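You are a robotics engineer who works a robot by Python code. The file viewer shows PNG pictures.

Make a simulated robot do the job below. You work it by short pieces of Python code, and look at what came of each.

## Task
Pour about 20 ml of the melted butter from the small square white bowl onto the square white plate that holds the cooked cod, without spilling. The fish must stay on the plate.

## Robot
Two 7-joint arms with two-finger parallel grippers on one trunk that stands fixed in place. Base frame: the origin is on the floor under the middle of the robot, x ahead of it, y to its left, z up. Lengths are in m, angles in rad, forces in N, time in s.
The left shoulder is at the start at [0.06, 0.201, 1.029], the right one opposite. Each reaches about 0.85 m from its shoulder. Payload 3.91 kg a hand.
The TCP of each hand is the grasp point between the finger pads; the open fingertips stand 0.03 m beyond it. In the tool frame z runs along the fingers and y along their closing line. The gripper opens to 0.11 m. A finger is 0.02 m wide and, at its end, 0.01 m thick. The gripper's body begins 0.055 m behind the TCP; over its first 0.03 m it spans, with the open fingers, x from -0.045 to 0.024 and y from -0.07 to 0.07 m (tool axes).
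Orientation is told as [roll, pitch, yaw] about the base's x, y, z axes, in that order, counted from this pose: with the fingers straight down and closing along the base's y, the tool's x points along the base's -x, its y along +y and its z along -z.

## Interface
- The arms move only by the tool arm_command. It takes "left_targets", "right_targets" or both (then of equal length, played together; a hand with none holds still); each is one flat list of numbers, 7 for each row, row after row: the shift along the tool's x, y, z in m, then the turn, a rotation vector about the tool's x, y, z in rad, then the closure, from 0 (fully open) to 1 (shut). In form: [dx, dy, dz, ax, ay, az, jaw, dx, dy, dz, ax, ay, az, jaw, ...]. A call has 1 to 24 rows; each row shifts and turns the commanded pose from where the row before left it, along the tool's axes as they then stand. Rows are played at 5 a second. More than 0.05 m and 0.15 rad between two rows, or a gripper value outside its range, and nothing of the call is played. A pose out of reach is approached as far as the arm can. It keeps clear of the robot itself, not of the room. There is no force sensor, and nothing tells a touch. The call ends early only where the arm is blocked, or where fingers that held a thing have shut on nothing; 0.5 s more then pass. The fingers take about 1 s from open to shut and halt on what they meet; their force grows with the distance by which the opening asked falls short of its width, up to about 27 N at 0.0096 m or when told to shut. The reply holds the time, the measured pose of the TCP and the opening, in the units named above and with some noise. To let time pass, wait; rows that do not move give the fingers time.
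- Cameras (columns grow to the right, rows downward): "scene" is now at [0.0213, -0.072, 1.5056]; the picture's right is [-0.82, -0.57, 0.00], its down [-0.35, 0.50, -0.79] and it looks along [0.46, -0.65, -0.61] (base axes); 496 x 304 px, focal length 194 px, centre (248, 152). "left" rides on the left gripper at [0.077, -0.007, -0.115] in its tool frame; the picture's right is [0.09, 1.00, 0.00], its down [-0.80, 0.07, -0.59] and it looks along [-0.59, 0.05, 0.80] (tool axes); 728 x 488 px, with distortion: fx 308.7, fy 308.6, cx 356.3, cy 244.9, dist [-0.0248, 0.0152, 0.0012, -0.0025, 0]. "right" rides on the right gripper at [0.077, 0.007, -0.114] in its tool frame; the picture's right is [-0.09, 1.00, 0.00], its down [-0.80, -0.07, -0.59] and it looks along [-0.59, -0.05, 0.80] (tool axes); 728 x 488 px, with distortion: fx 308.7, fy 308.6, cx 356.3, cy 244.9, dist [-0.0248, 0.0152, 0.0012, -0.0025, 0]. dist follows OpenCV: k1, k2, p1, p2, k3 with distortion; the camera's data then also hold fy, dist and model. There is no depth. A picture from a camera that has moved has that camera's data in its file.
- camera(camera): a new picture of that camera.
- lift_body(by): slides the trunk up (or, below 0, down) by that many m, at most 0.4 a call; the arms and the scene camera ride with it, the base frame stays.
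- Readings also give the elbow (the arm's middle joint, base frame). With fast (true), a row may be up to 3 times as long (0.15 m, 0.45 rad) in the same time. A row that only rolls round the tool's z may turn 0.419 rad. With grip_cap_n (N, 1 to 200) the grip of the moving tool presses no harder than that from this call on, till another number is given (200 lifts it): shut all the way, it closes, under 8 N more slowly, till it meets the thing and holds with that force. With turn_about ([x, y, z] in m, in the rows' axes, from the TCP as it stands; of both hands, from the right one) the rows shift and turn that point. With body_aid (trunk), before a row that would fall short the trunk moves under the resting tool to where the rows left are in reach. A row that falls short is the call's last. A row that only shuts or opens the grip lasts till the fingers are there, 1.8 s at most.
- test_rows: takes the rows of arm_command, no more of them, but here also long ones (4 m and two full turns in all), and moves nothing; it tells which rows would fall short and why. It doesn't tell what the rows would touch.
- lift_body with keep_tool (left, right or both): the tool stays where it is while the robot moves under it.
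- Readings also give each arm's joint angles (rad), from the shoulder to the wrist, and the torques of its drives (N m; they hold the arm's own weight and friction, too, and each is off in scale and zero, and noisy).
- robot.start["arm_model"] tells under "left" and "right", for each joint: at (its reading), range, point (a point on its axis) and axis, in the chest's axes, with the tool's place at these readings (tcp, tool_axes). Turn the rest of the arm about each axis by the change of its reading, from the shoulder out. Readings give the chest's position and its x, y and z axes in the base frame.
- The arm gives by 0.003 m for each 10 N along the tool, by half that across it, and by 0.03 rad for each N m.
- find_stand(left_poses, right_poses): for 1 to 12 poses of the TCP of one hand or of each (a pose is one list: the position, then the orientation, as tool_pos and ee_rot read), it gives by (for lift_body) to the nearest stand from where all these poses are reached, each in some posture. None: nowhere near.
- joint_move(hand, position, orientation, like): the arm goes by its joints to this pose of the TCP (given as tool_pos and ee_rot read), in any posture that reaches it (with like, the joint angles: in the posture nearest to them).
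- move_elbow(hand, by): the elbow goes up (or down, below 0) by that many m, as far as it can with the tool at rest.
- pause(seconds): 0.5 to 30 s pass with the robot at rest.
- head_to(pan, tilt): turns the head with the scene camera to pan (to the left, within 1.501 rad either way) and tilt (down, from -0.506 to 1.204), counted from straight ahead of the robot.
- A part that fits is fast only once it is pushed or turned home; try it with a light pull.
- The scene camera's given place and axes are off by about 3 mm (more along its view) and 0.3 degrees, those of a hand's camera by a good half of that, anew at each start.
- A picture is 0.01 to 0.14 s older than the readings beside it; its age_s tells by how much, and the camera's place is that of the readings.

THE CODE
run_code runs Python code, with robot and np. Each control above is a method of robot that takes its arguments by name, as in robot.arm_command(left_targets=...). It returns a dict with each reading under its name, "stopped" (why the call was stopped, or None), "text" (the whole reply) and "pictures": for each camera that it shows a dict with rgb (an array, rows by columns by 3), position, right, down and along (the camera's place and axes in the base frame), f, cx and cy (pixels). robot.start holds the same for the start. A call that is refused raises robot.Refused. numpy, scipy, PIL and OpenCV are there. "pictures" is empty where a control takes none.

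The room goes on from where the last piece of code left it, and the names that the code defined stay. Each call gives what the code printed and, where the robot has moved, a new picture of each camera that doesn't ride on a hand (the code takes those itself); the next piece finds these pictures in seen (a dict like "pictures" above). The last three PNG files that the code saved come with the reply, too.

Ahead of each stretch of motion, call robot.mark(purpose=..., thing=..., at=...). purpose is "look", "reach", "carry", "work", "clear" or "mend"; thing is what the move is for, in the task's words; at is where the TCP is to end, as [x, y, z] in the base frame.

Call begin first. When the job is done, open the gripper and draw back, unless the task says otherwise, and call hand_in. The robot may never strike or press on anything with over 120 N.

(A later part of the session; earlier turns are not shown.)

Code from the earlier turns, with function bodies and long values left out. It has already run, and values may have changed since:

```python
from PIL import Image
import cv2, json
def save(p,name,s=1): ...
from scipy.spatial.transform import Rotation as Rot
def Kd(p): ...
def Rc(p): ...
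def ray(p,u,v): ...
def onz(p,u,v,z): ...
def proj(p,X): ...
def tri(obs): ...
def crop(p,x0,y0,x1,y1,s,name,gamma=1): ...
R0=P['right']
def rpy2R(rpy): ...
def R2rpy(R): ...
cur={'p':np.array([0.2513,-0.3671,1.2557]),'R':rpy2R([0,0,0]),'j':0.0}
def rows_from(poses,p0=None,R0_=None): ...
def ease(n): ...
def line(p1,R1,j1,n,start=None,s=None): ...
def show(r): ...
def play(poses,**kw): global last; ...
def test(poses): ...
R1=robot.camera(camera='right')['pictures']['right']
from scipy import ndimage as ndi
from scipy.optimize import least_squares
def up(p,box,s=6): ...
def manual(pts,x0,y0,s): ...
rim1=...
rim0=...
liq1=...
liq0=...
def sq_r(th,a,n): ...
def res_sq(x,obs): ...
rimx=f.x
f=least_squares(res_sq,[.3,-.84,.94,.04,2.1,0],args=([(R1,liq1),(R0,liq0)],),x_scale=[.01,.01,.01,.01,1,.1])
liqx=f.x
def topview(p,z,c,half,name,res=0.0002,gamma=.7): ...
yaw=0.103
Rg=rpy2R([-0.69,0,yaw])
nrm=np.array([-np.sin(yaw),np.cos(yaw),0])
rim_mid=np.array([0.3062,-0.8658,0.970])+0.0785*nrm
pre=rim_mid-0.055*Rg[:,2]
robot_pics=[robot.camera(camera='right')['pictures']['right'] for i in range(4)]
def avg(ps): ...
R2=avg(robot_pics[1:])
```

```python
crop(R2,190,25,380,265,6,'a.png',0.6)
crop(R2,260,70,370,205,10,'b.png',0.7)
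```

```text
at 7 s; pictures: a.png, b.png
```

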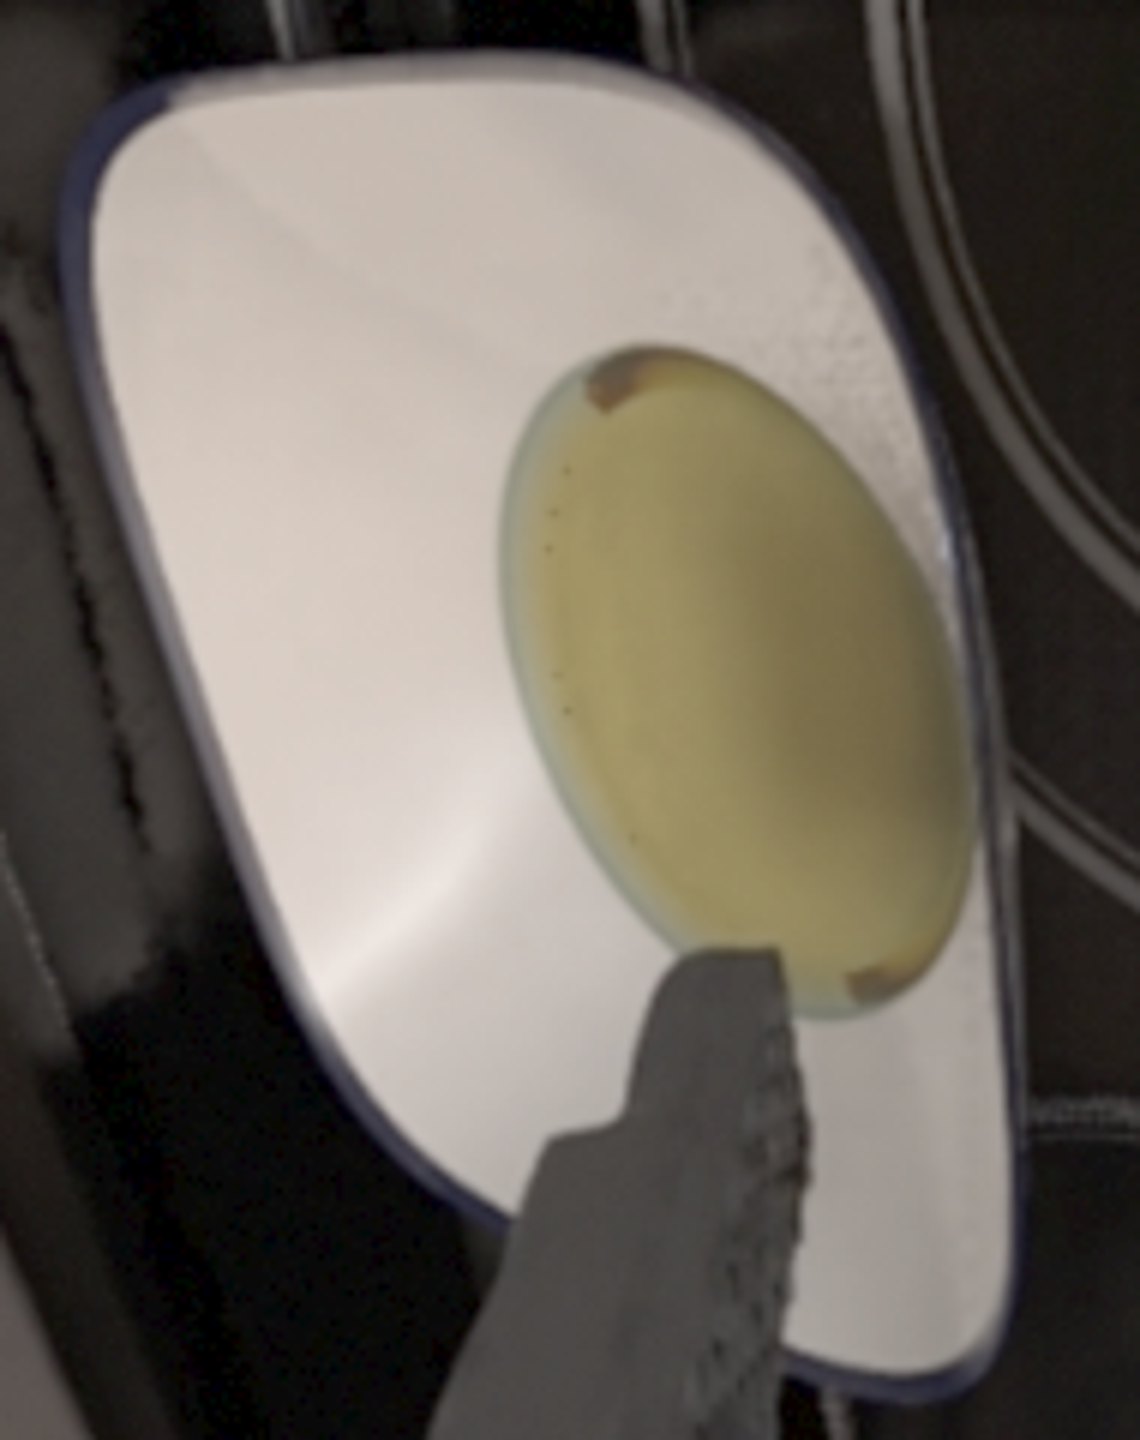

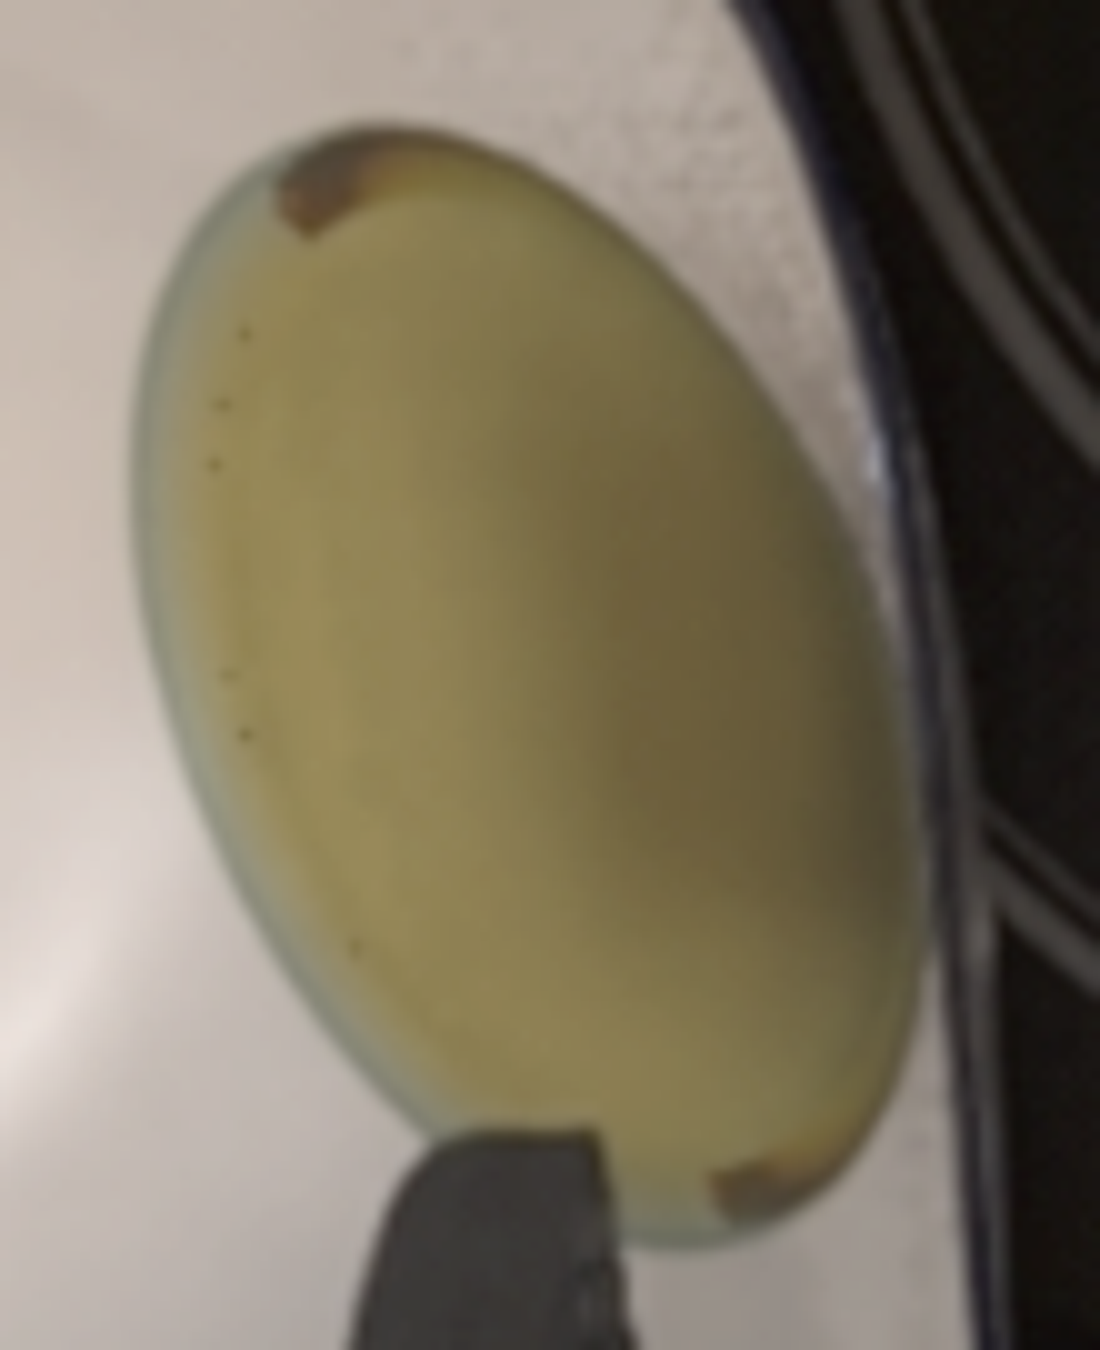

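```python
from scipy.interpolate import splprep,splev
def refine(p,pts,ch,sign,center,step=4,w=2.5,closed=False):
    # sign=+1: channel rises outward
    pts=np.array(pts)
    if closed: pts=np.vstack([pts,pts[0]])
    tck,u=splprep(pts.T,s=0,per=closed,k=min(3,len(pts)-1))
    L=np.sum(np.linalg.norm(np.diff(pts,axis=0),axis=1));t=np.linspace(0,1,max(3,int(L/step)),endpoint=not closed)
    c=np.array(splev(t,tck)).T;d=np.array(splev(t,tck,der=1)).T;d/=np.linalg.norm(d,axis=1)[:,None]
    n=np.c_[d[:,1],-d[:,0]];n*=np.sign(((c-center)*n).sum(1))[:,None]
    img=p['rgb'].astype(float)@np.array(ch,float);s=np.arange(-w-2,w+2.01,.1);out=[]
    img=ndi.spline_filter(img)
    for ci,ni,di in zip(c,n,d):
        prof=np.mean([ndi.map_coordinates(img,((ci+k*di)[None]+s[:,None]*ni)[:,::-1].T,prefilter=False,mode='mirror') for k in(-1,0,1)],0)
        g=sign*ndi.gaussian_filter1d(prof,4,order=1);g[np.abs(s)>w]=-1e9
        i=np.argmax(g)
        if abs(s[i])<w-.15: out.append(ci+s[i]*ni)
    return np.array(out)
rim2a=manual([(500,1208),(420,1150),(350,1065),(290,950),(230,790),(170,600),(120,430),(95,280),(100,190),(150,125),(240,97),(380,85),(520,80),(650,100),(760,160),(840,250),(900,380),(945,530)],190,25,6)
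rim2b=manual([(988,900),(1000,1050),(1010,1200),(1000,1310),(960,1362),(900,1374),(800,1355)],190,25,6)
liq2a=manual([(410,1115),(320,1010),(230,860),(165,690),(132,520),(140,370),(195,230),(280,150),(380,121),(490,145),(620,230),(740,360),(830,510),(895,680)],260,70,10)
liq2b=manual([(925,960),(895,1090),(835,1185),(750,1238),(690,1250),(635,1248)],260,70,10)
c2=np.array([312,138]);c1=np.array([290,110]);c0=np.array([20,170])
rimE=[(R0,refine(R0,rim0[1:-1],[1,1,0],-1,c0)),(R1,refine(R1,rim1,[1,1,0],-1,c1,closed=True)),(R2,np.vstack([refine(R2,rim2a,[1,1,0],-1,c2),refine(R2,rim2b,[1,1,0],-1,c2)]))]
liqE=[(R0,np.vstack([refine(R0,liq0[1:4],[1,1,1],1,c0),refine(R0,liq0[4:],[1,1,1],1,c0)])),(R1,refine(R1,liq1,[1,1,1],1,c1,closed=True)),(R2,np.vstack([refine(R2,liq2a,[1,1,1],1,c2),refine(R2,liq2b,[1,1,1],1,c2)]))]
for sel in ([0,1,2],[0,1],[1,2],[0,2]):
    f=least_squares(res_sq,rimx,args=([rimE[i] for i in sel],),x_scale=[.01,.01,.01,.01,1,.1],loss='soft_l1',f_scale=.5);print('rim',sel,f.x,f.fun.std())
    if len(sel)==3: rimx=f.x
    f=least_squares(res_sq,liqx,args=([liqE[i] for i in sel],),x_scale=[.01,.01,.01,.01,1,.1],loss='soft_l1',f_scale=.5);print('liq',sel,f.x,f.fun.std())
    if len(sel)==3: liqx=f.x
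try:
    import matplotlib;matplotlib.use('Agg');import matplotlib.pyplot as plt;print('mpl ok')
except Exception as e: print(e)
def plot(series,name,xr,yr,W=1100,H=700,gx=None,gy=None):
    im=np.full((H,W,3),255,np.uint8);cols=[(255,0,0),(0,150,0),(0,0,255),(200,0,200),(0,170,170),(220,140,0),(0,0,0),(120,120,120)]
    T=lambda x,y:(int((x-xr[0])/(xr[1]-xr[0])*W),int(H-(y-yr[0])/(yr[1]-yr[0])*H))
    for x in np.arange(np.ceil(xr[0]/gx)*gx,xr[1],gx): cv2.line(im,T(x,yr[0]),T(x,yr[1]),(220,220,220));cv2.putText(im,'%g'%round(x,4),(T(x,0)[0]+2,H-5),0,.45,(0,0,0))
    for y in np.arange(np.ceil(yr[0]/gy)*gy,yr[1],gy): cv2.line(im,T(xr[0],y),T(xr[1],y),(220,220,220));cv2.putText(im,'%g'%round(y,4),(2,T(0,y)[1]-2),0,.45,(0,0,0))
    for i,(x,y) in enumerate(series):
        for a,b in zip(x,y):
            if np.isfinite(a) and np.isfinite(b): cv2.circle(im,T(a,b),2,cols[i%8],-1)
    Image.fromarray(im).save(name)
ser=[]
for E,x in((rimE,rimx),(liqE,liqx)):
    for p,pts in E:
        d=np.array([onz(p,u,v,x[2]) for u,v in pts])[:,:2]-x[:2]
        ser.append((np.degrees(np.arctan2(d[:,1],d[:,0])-rimx[5]),np.hypot(*d.T)*1000))
plot(ser,'a.png',(-190,180),(40,100),gx=45,gy=5)
```

```text
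rim [0, 1, 2] [ 0.3088 -0.8702  0.9627  0.0765  3.9795  0.0964] 0.9544222985325839
liq [0, 1, 2] [ 0.3074 -0.8677  0.9315  0.0458  2.0295  0.1663] 0.8556000376668866
rim [0, 1] [ 0.3065 -0.8665  0.9666  0.0762  3.9823  0.0929] 0.5188356723983883
liq [0, 1] [ 0.3059 -0.8654  0.9346  0.0458  2.0385  0.2939] 0.7655318893153858
rim [1, 2] [ 0.3084 -0.8699  0.9629  0.0766  3.9519  0.0936] 0.965600796016289
liq [1, 2] [ 0.307  -0.8668  0.9322  0.0455  2.0211  0.186 ] 0.8405850817168858
rim [0, 2] [ 0.3094 -0.87    0.9628  0.0761  4.0092  0.0939] 0.3245090706749388
liq [0, 2] [ 0.3086 -0.8691  0.93    0.0458  2.039   0.146 ] 0.5090610017977574
No module named 'matplotlib'
at 7 s; pictures: a.png
```

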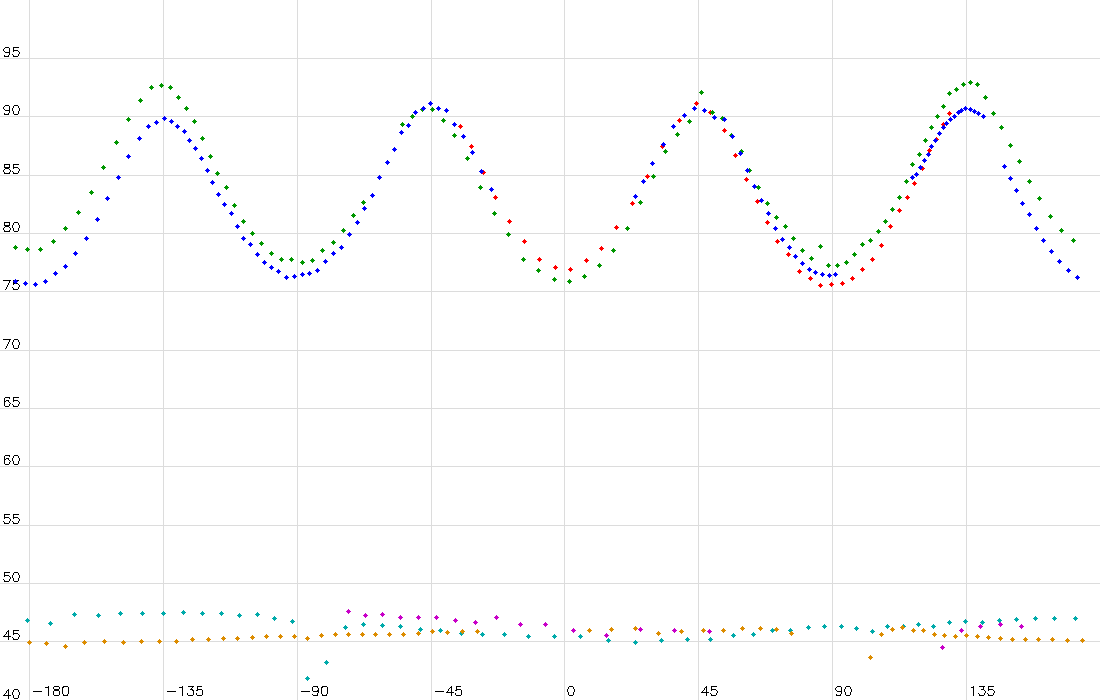

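```python
crop(R2,320,0,728,230,3,'a.png',0.6)
crop(R1,250,0,480,290,4,'b.png',0.6)
crop(R2,270,160,450,290,7,'c.png',0.45)
def tool_of(p):
    # nominal tool pose from the camera's pose
    return p['position']-(Rc(p)@Rtc.T)@ttc,Rc(p)@Rtc.T
Rt=rpy2R(last['right_ee_rot']);Rtc=Rt.T@Rc(R2);ttc=Rt.T@(R2['position']-np.array(last['right_tool_pos']));print(Rtc,ttc)
Rt0=rpy2R(robot.start['right_ee_rot']);print(Rt0.T@Rc(R0),Rt0.T@(R0['position']-np.array(robot.start['right_tool_pos'])))
Rt1=rpy2R([-0.502, 0.003, 0.0]);print(Rt1.T@Rc(R1),Rt1.T@(R1['position']-np.array([0.299, -0.6585, 1.1409])))
r=robot.camera(camera='right');print(r['text'])
for s in(-1,1):
    for x in (.01,-.01): print((proj(R2,np.array(last['right_tool_pos'])+Rt@[x,s*.0172,.03])-[270,160]+.5)*7)
```

```text
[[-0.0885 -0.8007 -0.5925]
 [ 0.9961 -0.0714 -0.0524]
 [-0.0004 -0.5949  0.8038]] [ 0.0776  0.0085 -0.1154]
[[-0.0882 -0.8001 -0.5934]
 [ 0.9961 -0.0715 -0.0517]
 [-0.001  -0.5956  0.8033]] [ 0.0776  0.0073 -0.1147]
[[-0.0889 -0.801  -0.5918]
 [ 0.996  -0.0725 -0.0516]
 [-0.0015 -0.5941  0.8044]] [ 0.0781  0.0071 -0.1143]
taken
[[339.398  181.3481]]
[[380.4874 413.1824]]
[[808.7174 143.201 ]]
[[817.6181 379.927 ]]
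at 7 s; pictures: a.png, b.png, c.png
```

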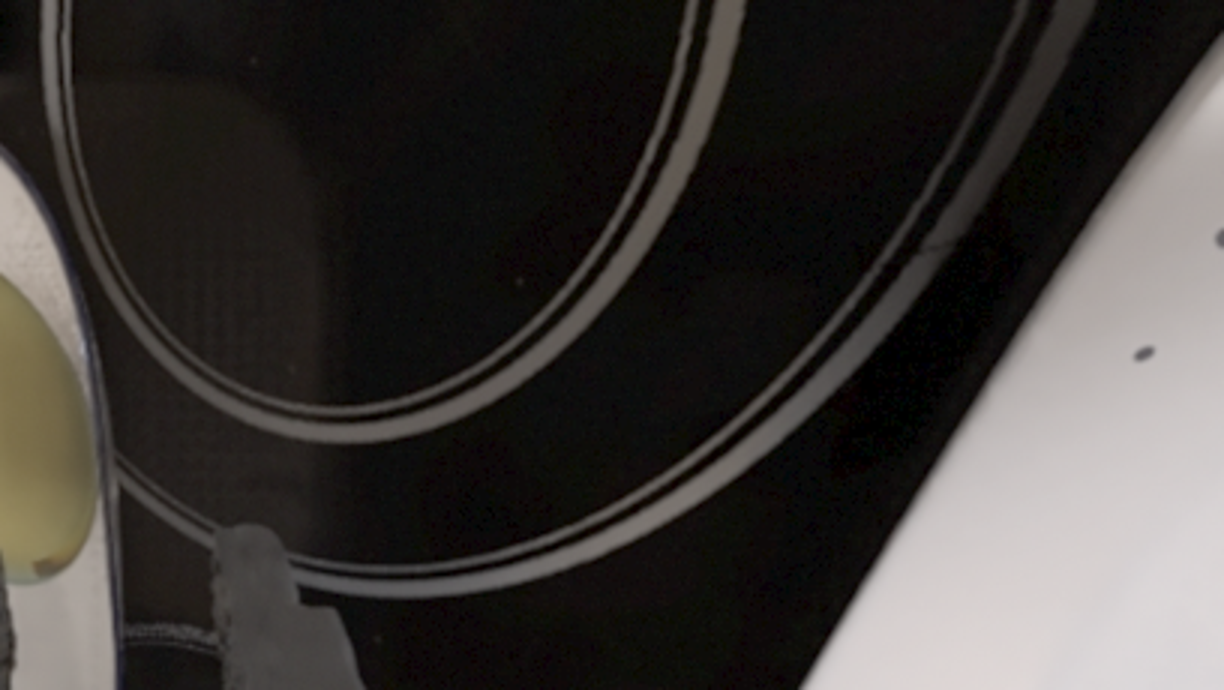

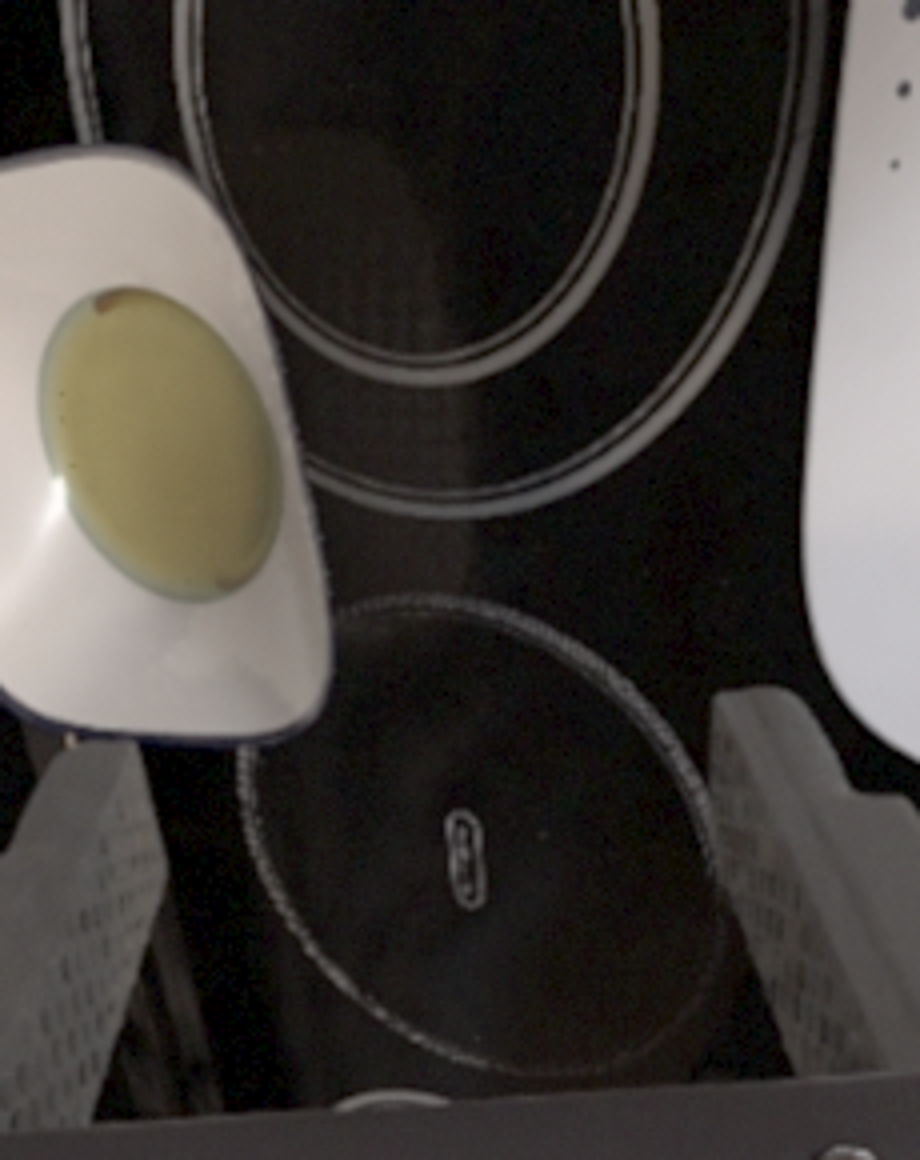

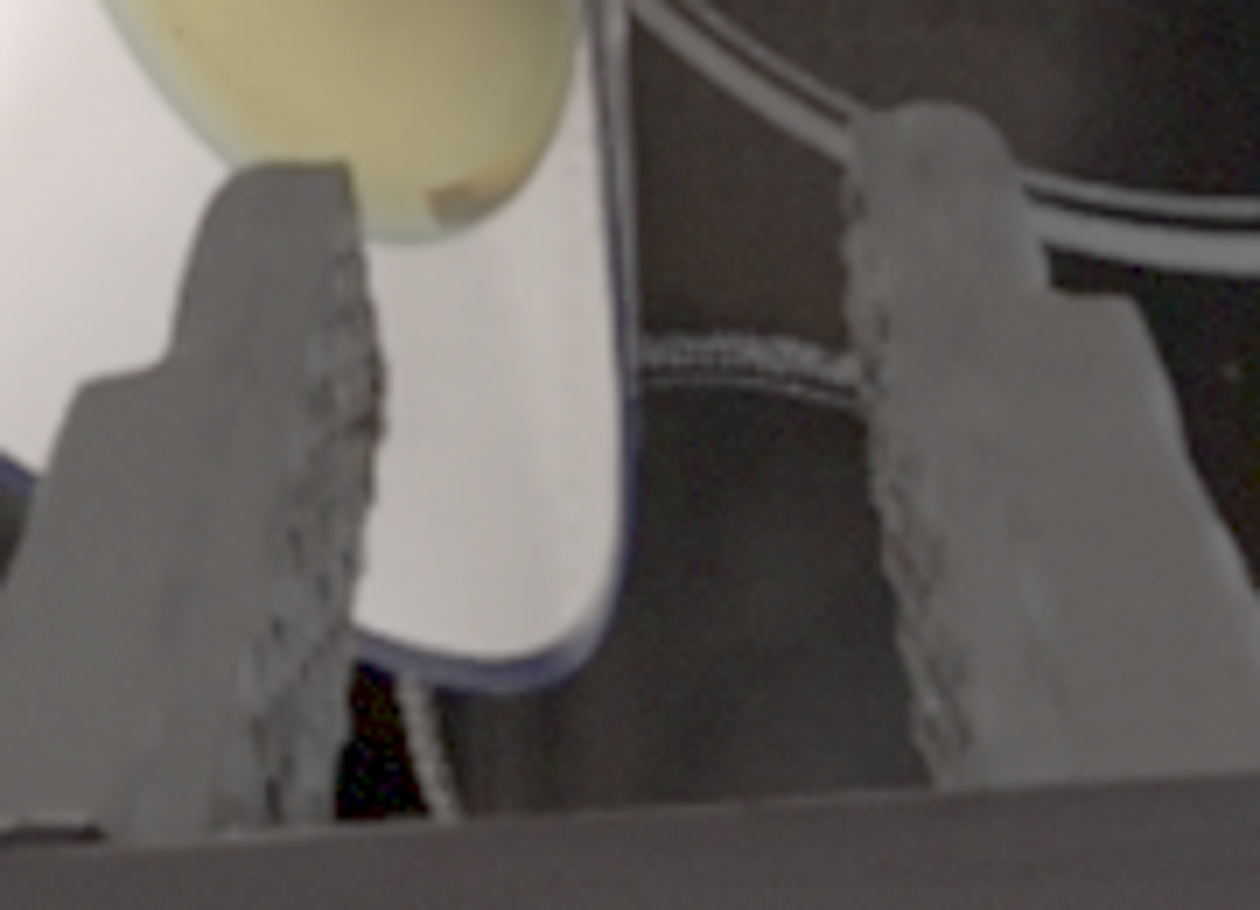

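```python
def normpts(p,pts):
    K,d=Kd(p);x=cv2.undistortPoints(np.array(pts,float).reshape(-1,1,2),K,d)[:,0];return np.c_[x,np.ones(len(x))]
def plane_pts(o,R,xn,z):
    d=xn@R.T;t=(z-o[2])/d[:,2];return o+d*t[:,None],t
ringi=[refine(R0,manual([(30,143),(150,168),(270,235),(360,325),(408,420),(412,510),(370,575),(290,590),(190,568)],0,0,4),[1,1,1],-1,np.array([45,90]),step=8,w=1.5),
 refine(R1,manual([(300,340),(360,376),(430,386),(510,362),(580,295),(635,190),(660,70),(659,15)],250,0,4),[1,1,1],-1,np.array([355,15]),step=8,w=1.5),
 refine(R2,manual([(41,20),(48,140),(85,270),(160,372),(250,430),(350,446),(470,415),(590,325),(680,195),(740,30)],320,0,3),[1,1,1],-1,np.array([440,0]),step=14,w=2.5)]
ringo=[refine(R0,manual([(260,670),(350,682),(440,665),(500,615),(525,545)],0,0,4),[1,1,1],-1,np.array([45,90]),step=8,w=1.5),
 refine(R1,manual([(330,492),(390,514),(460,520),(560,495),(660,420),(745,305),(800,190)],250,0,4),[1,1,1],-1,np.array([355,15]),step=8,w=1.5),
 refine(R2,manual([(320,591),(420,598),(550,577),(680,518),(800,422),(900,315)],320,0,3),[1,1,1],-1,np.array([440,0]),step=14,w=2.5)]
views=[R0,R1,R2]
Rtc=Rot.from_matrix(np.array([[-0.0885,-0.8006,-0.5926],[0.9961,-0.0718,-0.0519],[-0.001,-0.5949,0.8038]])).as_matrix();ttc=np.array([0.0775,0.0073,-0.1145])
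N={'rim':[normpts(p,e) for p,e in rimE],'liq':[normpts(p,e) for p,e in liqE],'ri':[normpts(p,e) for p,e in zip(views,ringi)],'ro':[normpts(p,e) for p,e in zip(views,ringo)]}
def campose(p,he,nz=np.zeros(6)):
    R=Rot.from_matrix(Rc(p)).as_matrix();return p['position']+R@(he[:3]+nz[:3]),R@Rot.from_rotvec(he[3:]+nz[3:]).as_matrix()
tips=normpts(R2,manual([(348,161),(853,119)],270,160,7))
def ba(x):
    he=x[:6];nz=x[6:24].reshape(3,6);cx,cy,zr,a,n,ph,zl,al,nl,hx,hy,hz,r1,r2=x[24:]
    out=[he[:3]/.002,he[3:]/.0035,nz[:,:3].ravel()/.0005,nz[:,3:].ravel()/.0015]
    for i,p in enumerate(views):
        o,R=campose(p,he,nz[i])
        for k,c,z,aa,nn in(('rim',(cx,cy),zr,a,n),('liq',(cx,cy),zl,al,nl),('ri',(hx,hy),hz,r1,2),('ro',(hx,hy),hz,r2,2)):
            X,t=plane_pts(o,R,N[k][i],z);d=X[:,:2]-c
            out.append((np.hypot(*d.T)-sq_r(np.arctan2(d[:,1],d[:,0])-ph,aa,nn))/t*308/0.6)
    return np.concatenate(out)
x0=np.r_[np.zeros(24),.307,-.867,.965,.0762,4,.095,.932,.0457,2.03,.23,-.77,.917,.07,.11]
f=least_squares(ba,x0,x_scale='jac',loss='soft_l1');bx=f.x
print('he',bx[:6]);print(bx[6:24].reshape(3,6));print(bx[24:]);print(np.median(np.abs(f.fun[24:]))*.6)
print(np.sqrt(np.diag(np.linalg.inv(f.jac.T@f.jac)))[24:])
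he=bx[:6]
o=ttc+Rtc@he[:3];R=Rtc@Rot.from_rotvec(he[3:]).as_matrix();print(plane_pts(o,R,tips,0.03)[0],plane_pts(ttc,Rtc,tips,0.03)[0])
```

```text
he [-0.0004  0.0009  0.     -0.0013  0.0039  0.    ]
[[ 0.0001 -0.0001  0.      0.0001  0.0002 -0.0002]
 [-0.0009  0.0008  0.0008 -0.0015  0.0009  0.0007]
 [ 0.0004 -0.0003 -0.0012  0.0008 -0.0006 -0.0005]]
[ 0.3113 -0.8725  0.9603  0.0777  3.9856  0.0957  0.9259  0.047   2.0115
  0.2247 -0.7804  0.9167  0.0667  0.1028]
0.13067809200084896
[0.0026 0.0021 0.003  0.0005 0.0281 0.0032 0.0031 0.0003 0.0214 0.0024
 0.0018 0.0031 0.0004 0.0005]
[[ 0.0106 -0.0172  0.03  ]
 [ 0.0107  0.0195  0.03  ]] [[ 0.0118 -0.0172  0.03  ]
 [ 0.0119  0.0193  0.03  ]]
at 7 s; pictures: none, as the robot has not moved
```

```python
def blob(p,u,v,r=3,sign=-1):
    g=p['rgb'].astype(float).mean(2)*sign
    for it in range(3):
        ui,vi=int(round(u)),int(round(v));w=g[vi-r:vi+r+1,ui-r:ui+r+1]
        bg=np.median(np.r_[w[0],w[-1],w[:,0],w[:,-1]]);w=w-bg;w=np.clip(w-.25*w.max(),0,None)
        yy,xx=np.mgrid[-r:r+1,-r:r+1];u,v=ui+(w*xx).sum()/w.sum(),vi+(w*yy).sum()/w.sum()
    return u,v
tp=[]
for a,b in [((1133,731),(1345,424)),((1159,696),(1406,401)),((1101,733),(1304,418)),((1070,735),(1266,413)),((1037,737),(1229,407)),((1127,698),(1360,395)),((1094,700),(1319,388)),((1153,663),(1425,369)),((1120,665),(1378,363)),((1089,665),(1333,356)),((1115,629),(1395,328))]:
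    tp.append({0:blob(R0,a[0]/4-.4,a[1]/4-.4),1:blob(R1,b[0]/2-.3,b[1]/2-.3,8)})
tp.append({0:blob(R0,541/4-.4,431/4-.4),1:blob(R1,947/2,82/2),2:blob(R2,1402/2,236/2,6)})
tp.append({0:blob(R0,522/4-.4,391/4-.4),1:blob(R1,952/2,44/2,4)})
tp.append({0:(533/4-.5,925/4-.5),1:(250+464/4-.5,860/4-.5)})
# panel: warp R1 onto R2 with a homography and match patches
src=np.float32([[258,274],[258,325],[215,362],[201,228],[300,520],[310,485],[264,510]])/2;dst=np.float32([[92,342],[105,408],[32,462],[0,275],[200,640],[205,606],[120,637]])/2
Hm,_=cv2.findHomography(src,dst)
g1=cv2.cvtColor(R1['rgb'],cv2.COLOR_RGB2GRAY).astype(np.float32);g2=cv2.cvtColor(R2['rgb'],cv2.COLOR_RGB2GRAY).astype(np.float32)
w1=cv2.warpPerspective(g1,Hm,(728,488),flags=cv2.INTER_CUBIC)
for (u,v) in [(46,171),(52,204),(18,231),(92,320)]:
    h=14;T=g2[v-h:v+h+1,u-h:u+h+1];W=np.float32([[1,0,u-h],[0,1,v-h]])
    try:
        cc,W=cv2.findTransformECC(T,w1,W,cv2.MOTION_AFFINE,(3,200,1e-6),None,3)
        q=W@[h,h,1];q=Hm_inv=np.linalg.inv(Hm)@[q[0],q[1],1];q=q[:2]/q[2];print(cc,q)
        if cc>.9: tp.append({1:tuple(q),2:(u,v)})
    except Exception as e: print('fail')
TP=[{i:normpts(views[i],[uv])[0] for i,uv in t.items()} for t in tp]
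def ba(x,parts=False):
    he=x[:6];nz=x[6:24].reshape(3,6);cx,cy,zr,a,n,ph,zl,al,nl,hx,hy,hz,r1,r2,b1,b2,b3=x[24:]
    out=[he[:3]/.002,he[3:]/.0035,nz[:,:3].ravel()/.0005,nz[:,3:].ravel()/.0015,np.array([b1,b2,b3])/.25]
    cams=[campose(p,he,nz[i]) for i,p in enumerate(views)]
    for i,(o,R) in enumerate(cams):
        for k,c,z,aa,nn,b in(('rim',(cx,cy),zr,a,n,b1),('liq',(cx,cy),zl,al,nl,b2),('ri',(hx,hy),hz,r1,2,b3),('ro',(hx,hy),hz,r2,2,b3)):
            def F(xn):
                X,t=plane_pts(o,R,xn,z);d=X[:,:2]-c
                return np.hypot(*d.T)-sq_r(np.arctan2(d[:,1],d[:,0])-ph,aa,nn)
            f0=F(N[k][i]);g=np.hypot(F(N[k][i]+[1/308,0,0])-f0,F(N[k][i]+[0,1/308,0])-f0)
            out.append((f0/g-b)/0.4)
    Xs=[]
    for t in TP:
        A=np.zeros((3,3));bb=np.zeros(3)
        for i,xn in t.items():
            o,R=cams[i];d=R@xn;d/=np.linalg.norm(d);M=(np.eye(3)-np.outer(d,d))/[.5,.33,.2][i]**2;A+=M;bb+=M@o
        X=np.linalg.solve(A,bb);Xs.append(X)
        for i,xn in t.items():
            o,R=cams[i];c=R.T@(X-o);out.append((c[:2]/c[2]-xn[:2])*308/.25)
    if parts: return out,np.array(Xs)
    return np.concatenate(out)
f=least_squares(ba,np.r_[x0,0,0,0],x_scale='jac',loss='soft_l1');bx=f.x
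print('he',bx[:6]);print(bx[6:24].reshape(3,6));print(bx[24:]);print(np.sqrt(np.diag(np.linalg.inv(f.jac.T@f.jac)))[24:])
o_,Xs=ba(bx,True);print([round(float(np.sqrt(np.mean(v**2))),2) for v in o_]);print(Xs)
```

```text
0.9603988249280938 [126.6437 137.562 ]
0.9846750169058589 [129.0664 161.3742]
0.9800706594943976 [109.2277 181.1023]
0.9771647549471465 [150.8554 256.5238]
he [-0.0005  0.0006  0.0002 -0.0024  0.0031 -0.001 ]
[[ 0.0001 -0.0001  0.0001 -0.0001  0.0002  0.0009]
 [-0.0006  0.001   0.0007 -0.0006  0.001  -0.0004]
 [ 0.0003 -0.0003 -0.0012  0.0003 -0.0006 -0.0006]]
[ 0.3112 -0.8725  0.9608  0.0772  4.0051  0.0962  0.9267  0.0468  2.0158
  0.2248 -0.7812  0.9166  0.0668  0.1029  0.3557  0.0596 -0.048 ]
[0.0025 0.0019 0.0029 0.0005 0.0262 0.0027 0.0031 0.0003 0.0172 0.0023
 0.0018 0.0031 0.0004 0.0006 0.1562 0.1461 0.199 ]
[0.23, 0.67, 1.25, 0.4, 0.84, 0.5, 0.57, 0.45, 0.19, 0.61, 1.11, 0.28, 0.42, 0.7, 0.79, 0.27, 0.54, 0.02, 0.02, 0.09, 0.08, 0.05, 0.04, 0.04, 0.03, 0.15, 0.12, 0.14, 0.12, 0.1, 0.09, 0.11, 0.1, 0.03, 0.03, 0.23, 0.2, 0.01, 0.01, 0.46, 0.5, 0.32, 0.02, 0.02, 1.1, 0.61, 0.36, 0.21, 0.23, 0.13, 0.02, 0.01, 0.08, 0.04]
[[ 0.3669 -0.487   0.9373]
 [ 0.3546 -0.4745  0.9361]
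 [ 0.367  -0.4994  0.9367]
 [ 0.3669 -0.5118  0.9363]
 [ 0.3666 -0.5243  0.9362]
 [ 0.3544 -0.4869  0.9352]
 [ 0.3543 -0.4993  0.9344]
 [ 0.3423 -0.4743  0.9344]
 [ 0.3422 -0.4868  0.9331]
 [ 0.3419 -0.4993  0.9313]
 [ 0.3298 -0.4867  0.9298]
 [ 0.2443 -0.6573  0.9359]
 [ 0.232  -0.6575  0.9354]
 [ 0.4454 -0.7813  0.9143]
 [ 0.2968 -0.943   1.0839]
 [ 0.3181 -0.9451  1.0916]
 [ 0.3302 -0.9517  1.1141]
 [ 0.4223 -0.9518  1.1176]]
at 7 s; pictures: none, as the robot has not moved
```

```python
yaw=0.096;Rg=rpy2R([-0.68,0,yaw]);nrm=np.array([-np.sin(yaw),np.cos(yaw),0])
G=np.array([0.3108,-0.8720,0.9600])+0.0787*nrm-0.001*Rg[:,2];print(G)
robot.mark(purpose='reach',thing='small square white bowl of melted butter',at=[float(x) for x in G])
play(line(G,Rg,0.81,6))
def shot(n=3):
    q=avg([robot.camera(camera='right')['pictures']['right'] for i in range(n)]);q['tcp']=np.array(last['right_tool_pos']);q['rpy']=np.array(last['right_ee_rot']);q['cmd']=(cur['p'].copy(),cur['R'].copy());q['last']={k:v for k,v in last.items() if k!='pictures'};return q
R3=shot();save(R3,'a.png',2);crop(R3,130,0,450,300,4,'b.png',.6)
```

```text
[ 0.3032 -0.793   0.9608]
{'stopped': None, 'clock': 8.0, 'right_tool_pos': [0.3033, -0.7917, 0.9627], 'right_ee_rot': [-0.678, 0.004, 0.095], 'right_finger_gap': 0.0213, 'right_joint angles': [1.073, 0.476, 0.038, 1.271, -0.819, 0.565, -0.641], 'right_joint torques': [-2.22, -21.49, 1.64, -7.1, -0.21, -0.55, 0.02], 'right_elbow': [0.1349, -0.4302, 1.2674], "right joints allow a turn about the tool's z of": [4.712, -2.443], 'chest position': [0.0021, -0.0007, 1.0296]}
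cmd [ 0.3032 -0.793   0.9608] [-0.68   0.     0.096]
at 8 s; pictures: scene, a.png, b.png
```

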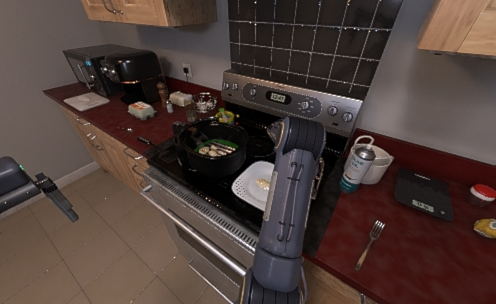

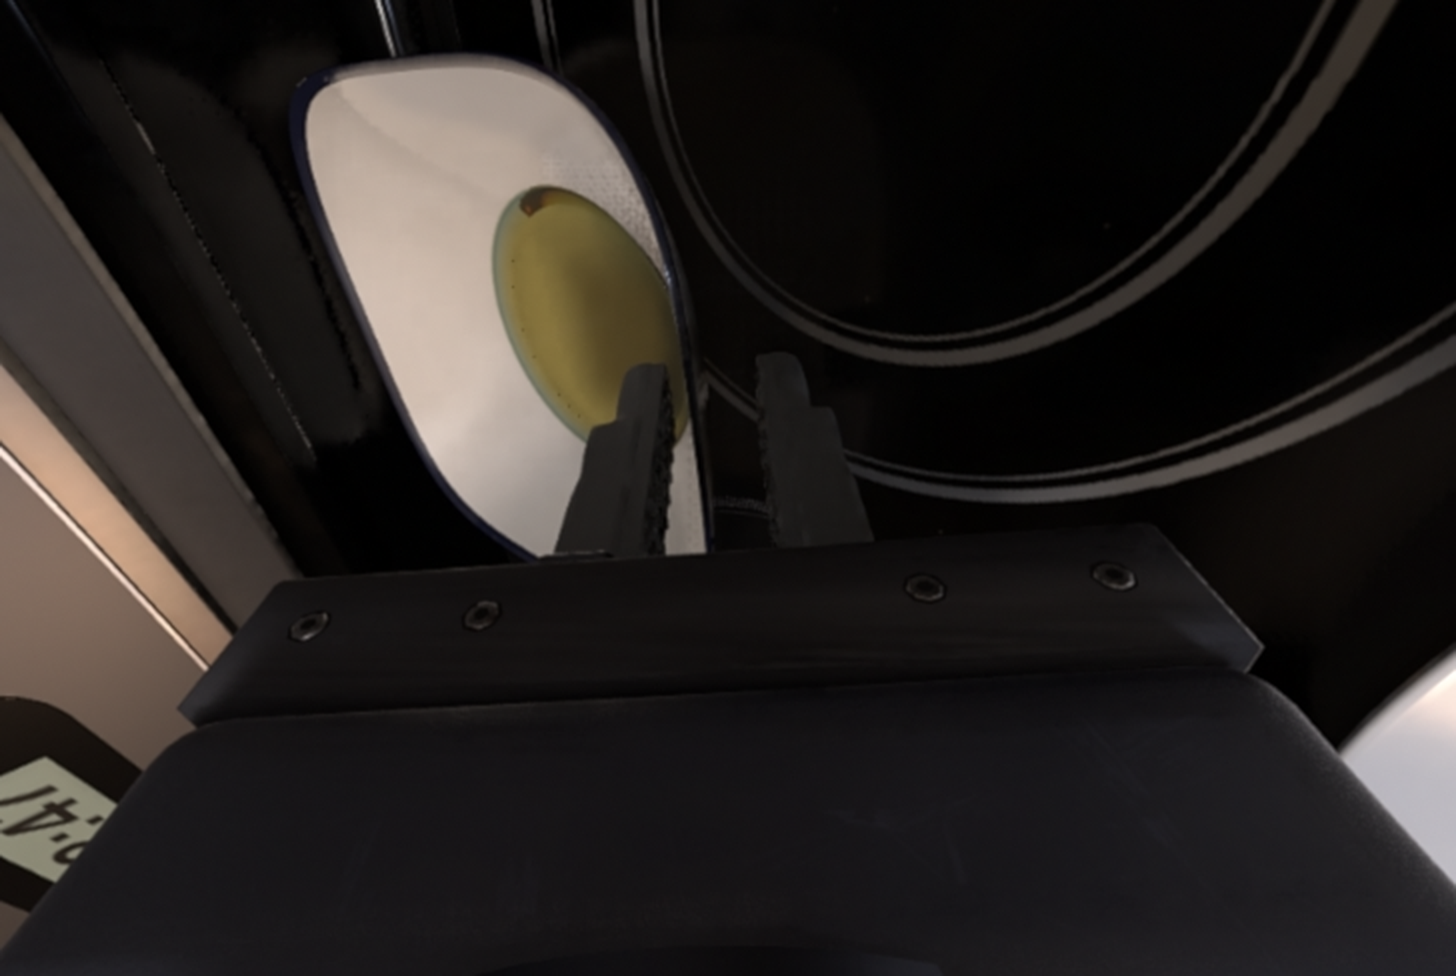

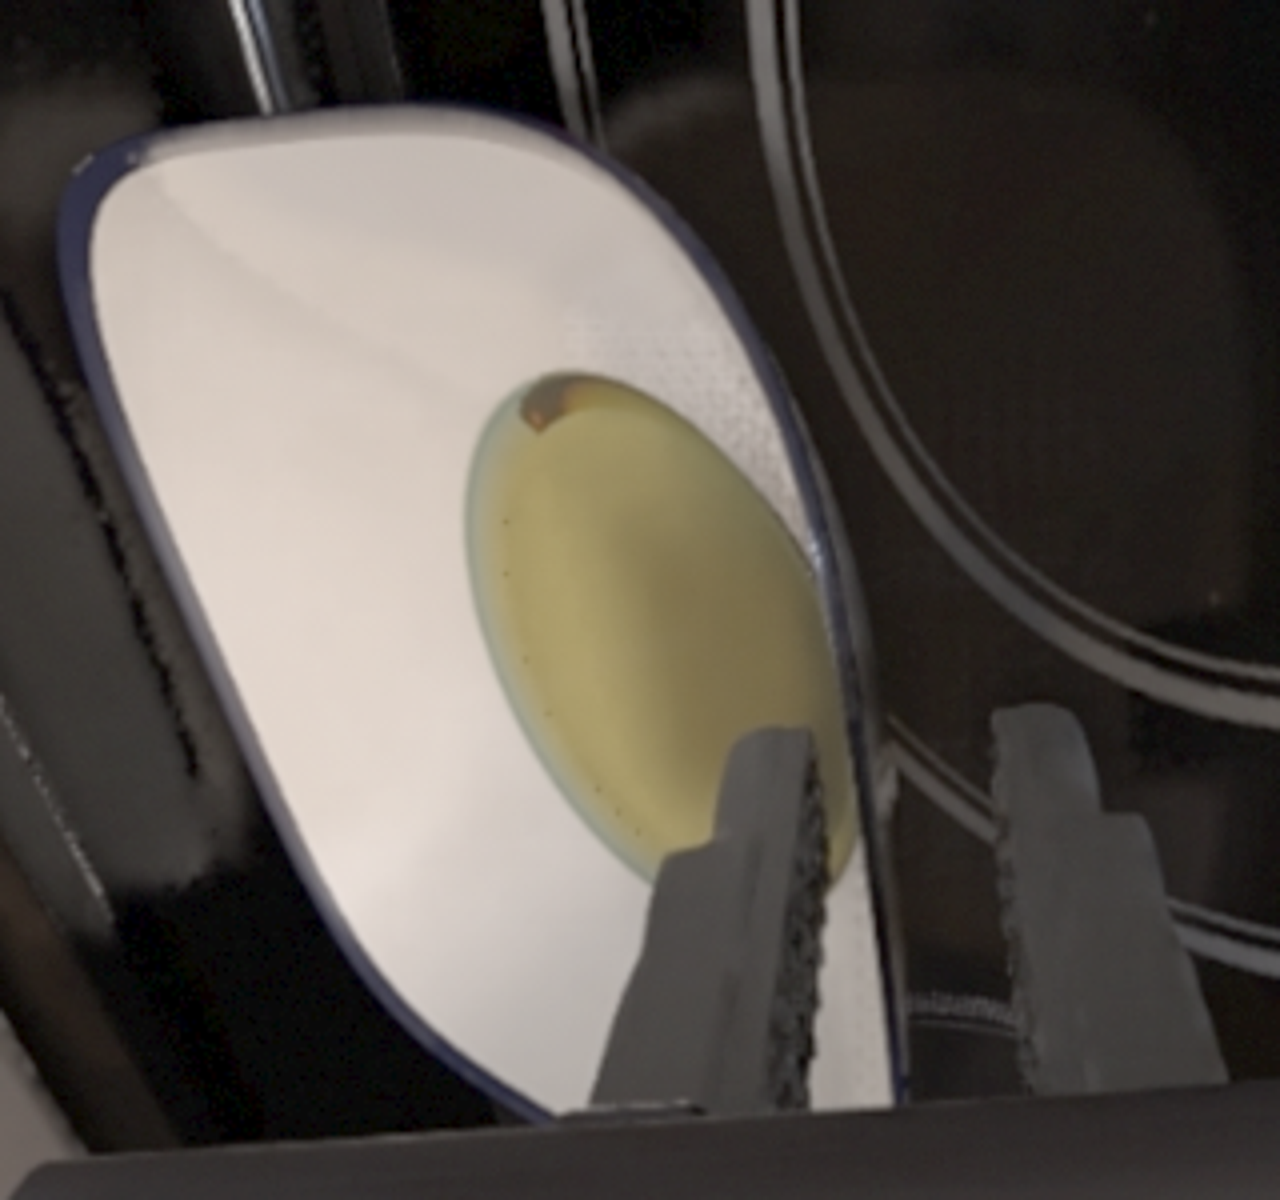

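```python
c3=np.array([292,158])
rim3=np.vstack([refine(R3,manual([(530,1097),(450,1040),(385,975),(325,880),(260,740),(190,580),(125,420),(92,290),(97,210),(150,168),(270,143),(400,135),(520,148),(620,195),(700,280),(765,400),(805,520)],130,0,4),[1,1,0],-1,c3),refine(R3,manual([(866,880),(878,980),(892,1090)],130,0,4),[1,1,0],-1,c3)])
liq3=refine(R3,manual([(635,872),(570,800),(510,700),(472,590),(464,500),(487,425),(530,383),(570,371),(640,388),(710,440),(780,520)],130,0,4),[1,1,1],1,c3)
ri3=refine(R3,manual([(636,15),(645,120),(690,230),(760,310),(840,353),(930,366),(1040,350),(1160,290),(1280,180),(1380,30)],0,0,2),[1,1,1],-1,np.array([480,0]),step=14,w=3)
ro3=refine(R3,manual([(870,482),(960,500),(1060,502),(1170,485),(1290,445),(1420,385)],0,0,2),[1,1,1],-1,np.array([480,0]),step=14,w=3)
views=[R0,R1,R2,R3]
for k,e in(('rim',rim3),('liq',liq3),('ri',ri3),('ro',ro3)): N[k]=N[k][:3]+[normpts(R3,e)]
TP=TP[:18]+[{2:normpts(R2,[blob(R2,320+520/3-.3,282/3-.3,3,1)])[0],3:normpts(R3,[blob(R3,1107/2,225/2,4,1)])[0]}]
def ba(x,parts=False):
    he=x[:6];nz=x[6:30].reshape(4,6);cx,cy,zr,a,n,ph,zl,al,nl,hx,hy,hz,r1,r2,b1,b2,b3=x[30:]
    out=[he[:3]/.002,he[3:]/.0035,nz[:,:3].ravel()/.0005,nz[:,3:].ravel()/.0015,np.array([b1,b2,b3])/.25]
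    cams=[campose(p,he,nz[i]) for i,p in enumerate(views)]
    for i,(o,R) in enumerate(cams):
        for k,c,z,aa,nn,b in(('rim',(cx,cy),zr,a,n,b1),('liq',(cx,cy),zl,al,nl,b2),('ri',(hx,hy),hz,r1,2,b3),('ro',(hx,hy),hz,r2,2,b3)):
            def F(xn):
                X,t=plane_pts(o,R,xn,z);d=X[:,:2]-c
                return np.hypot(*d.T)-sq_r(np.arctan2(d[:,1],d[:,0])-ph,aa,nn)
            f0=F(N[k][i]);g=np.hypot(F(N[k][i]+[1/308,0,0])-f0,F(N[k][i]+[0,1/308,0])-f0)
            out.append((f0/g-b)/0.4)
    for t in TP:
        A=np.zeros((3,3));bb=np.zeros(3)
        for i,xn in t.items():
            o,R=cams[i];d=R@xn;d/=np.linalg.norm(d);M=(np.eye(3)-np.outer(d,d))/[.5,.33,.2,.15][i]**2;A+=M;bb+=M@o
        X=np.linalg.solve(A,bb)
        for i,xn in t.items():
            o,R=cams[i];c=R.T@(X-o);out.append((c[:2]/c[2]-xn[:2])*308/.3)
    if parts: return out
    return np.concatenate(out)
f=least_squares(ba,np.r_[bx[:24],np.zeros(6),bx[24:]] if len(bx)==41 else bx,x_scale='jac',loss='soft_l1');bx=f.x
print('he',bx[:6]);print(bx[6:30].reshape(4,6));print(bx[30:]);print(np.sqrt(np.diag(np.linalg.inv(f.jac.T@f.jac)))[30:])
print([round(float(np.sqrt(np.mean(v**2))),2) for v in ba(bx,True)])
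he=bx[:6];o3,Rc3=campose(R3,he,bx[24:30]);oT=ttc+Rtc@he[:3];RT=Rtc@Rot.from_rotvec(he[3:]).as_matrix()
w2t=lambda X:oT+RT@(Rc3.T@(X-o3))
cx,cy,zr,a,n,ph,zl,al=bx[30:38]
print('rim in tool',w2t(np.array([cx,cy,zr])+a*nrm),'liq edge in tool',w2t(np.array([cx,cy,zl])+al*nrm))
print('tips',plane_pts(oT,RT,normpts(R3,manual([(810,728),(994,714)],130,0,4)),.03)[0])
crop(R3,300,120,420,285,8,'a.png',.45)
```

```text
he [-0.0001  0.      0.0007 -0.0029  0.0026 -0.0016]
[[ 0.0002 -0.0001  0.     -0.0001  0.0001  0.0008]
 [-0.001   0.0011  0.0014 -0.0005  0.0006 -0.0005]
 [-0.0001 -0.0007 -0.      0.0006 -0.0007 -0.0006]
 [ 0.0005  0.0001 -0.001  -0.0004  0.0004  0.    ]]
[ 0.312  -0.8743  0.9591  0.0772  4.0164  0.0968  0.9249  0.0469  2.0167
  0.2253 -0.783   0.9141  0.0673  0.1035  0.5613  0.1371 -0.1481]
[0.0022 0.0014 0.0024 0.0003 0.0182 0.0021 0.0025 0.0002 0.0125 0.0021
 0.0015 0.0025 0.0004 0.0005 0.1273 0.1255 0.2042]
[0.22, 0.7, 1.39, 0.34, 1.38, 0.52, 0.58, 0.47, 0.22, 0.61, 1.11, 0.27, 0.43, 0.7, 0.79, 0.4, 0.55, 0.99, 0.54, 0.67, 0.39, 0.01, 0.01, 0.09, 0.08, 0.04, 0.03, 0.03, 0.02, 0.13, 0.11, 0.13, 0.11, 0.1, 0.08, 0.07, 0.07, 0.04, 0.04, 0.2, 0.18, 0.02, 0.01, 0.46, 0.42, 0.39, 0.03, 0.02, 0.91, 0.51, 0.4, 0.24, 0.28, 0.16, 0.11, 0.06, 0.02, 0.01, 0.31, 0.27]
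rim in tool [-0.0009 -0.0038  0.0059] liq edge in tool [-0.0011 -0.0059  0.0515]
tips [[ 0.011  -0.0104  0.03  ]
 [ 0.0109  0.0128  0.03  ]]
at 8 s; pictures: a.png
```

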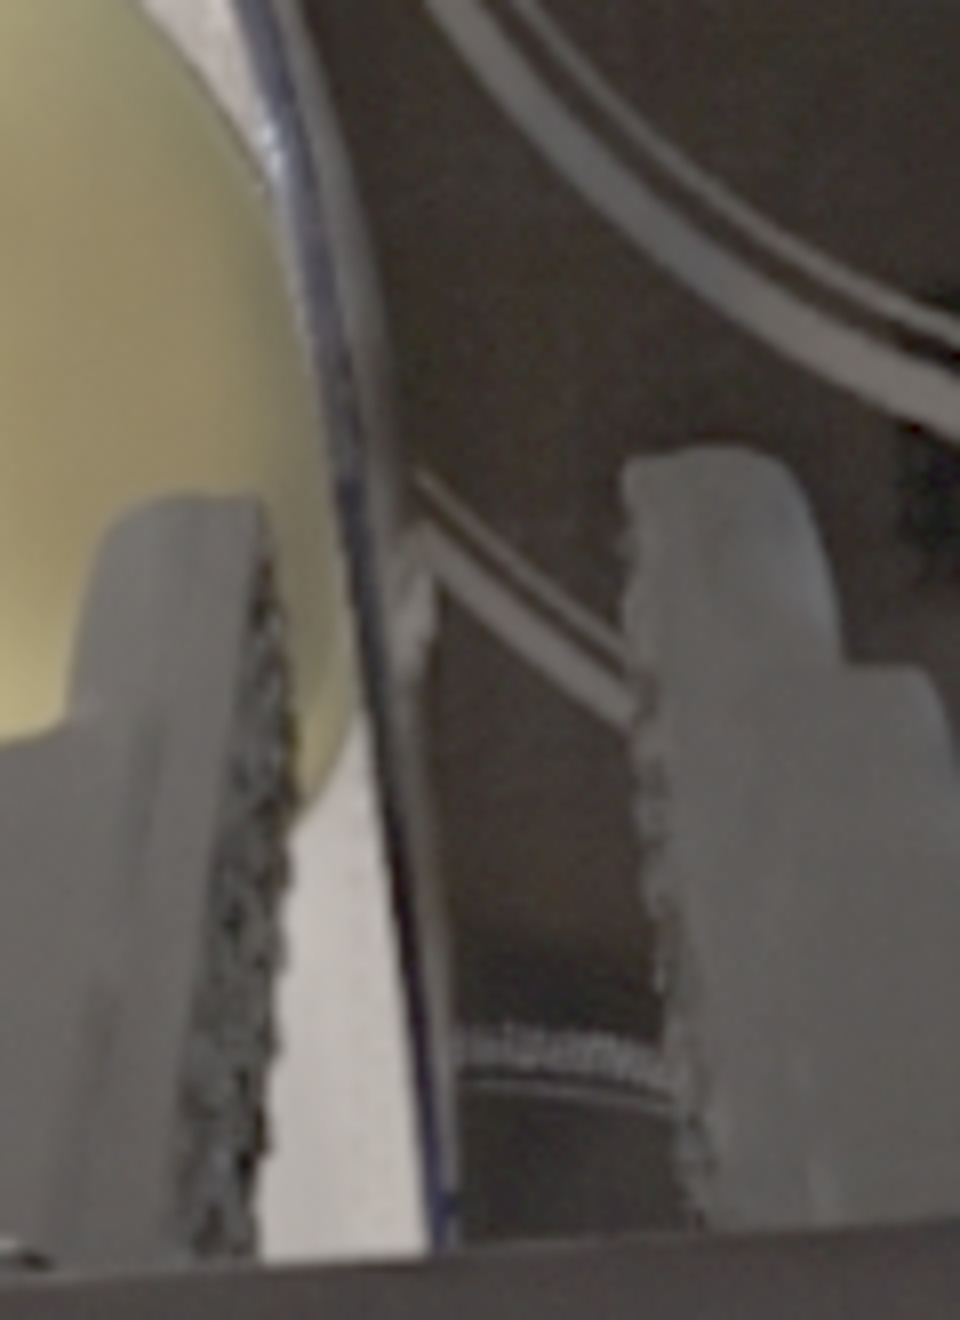

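```python
G=cur['p']+Rg@np.array([-0.001,-0.003,0.008]);print(G)
robot.mark(purpose='reach',thing='small square white bowl of melted butter',at=[float(x) for x in G])
play(line(G,Rg,0.81,2)+[(G,Rg,1.0)])
R4=shot();save(R4,'a.png',2);crop(R4,110,0,430,300,4,'b.png',.6)
```

```text
[ 0.3049 -0.8003  0.9564]
{'stopped': None, 'clock': 9.7, 'right_tool_pos': [0.304, -0.7998, 0.9575], 'right_ee_rot': [-0.671, 0.006, 0.095], 'right_finger_gap': 0.0017, 'right_joint angles': [1.087, 0.503, 0.049, 1.234, -0.801, 0.576, -0.668], 'right_joint torques': [-2.12, -23.14, 1.74, -8.6, -0.33, -0.81, -0.01], 'right_elbow': [0.1371, -0.4384, 1.2606], "right joints allow a turn about the tool's z of": [4.712, -2.443], 'chest position': [0.0021, -0.0009, 1.0295]}
cmd [ 0.3049 -0.8003  0.9564] [-0.68   0.     0.096]
at 10 s; pictures: scene, a.png, b.png
```

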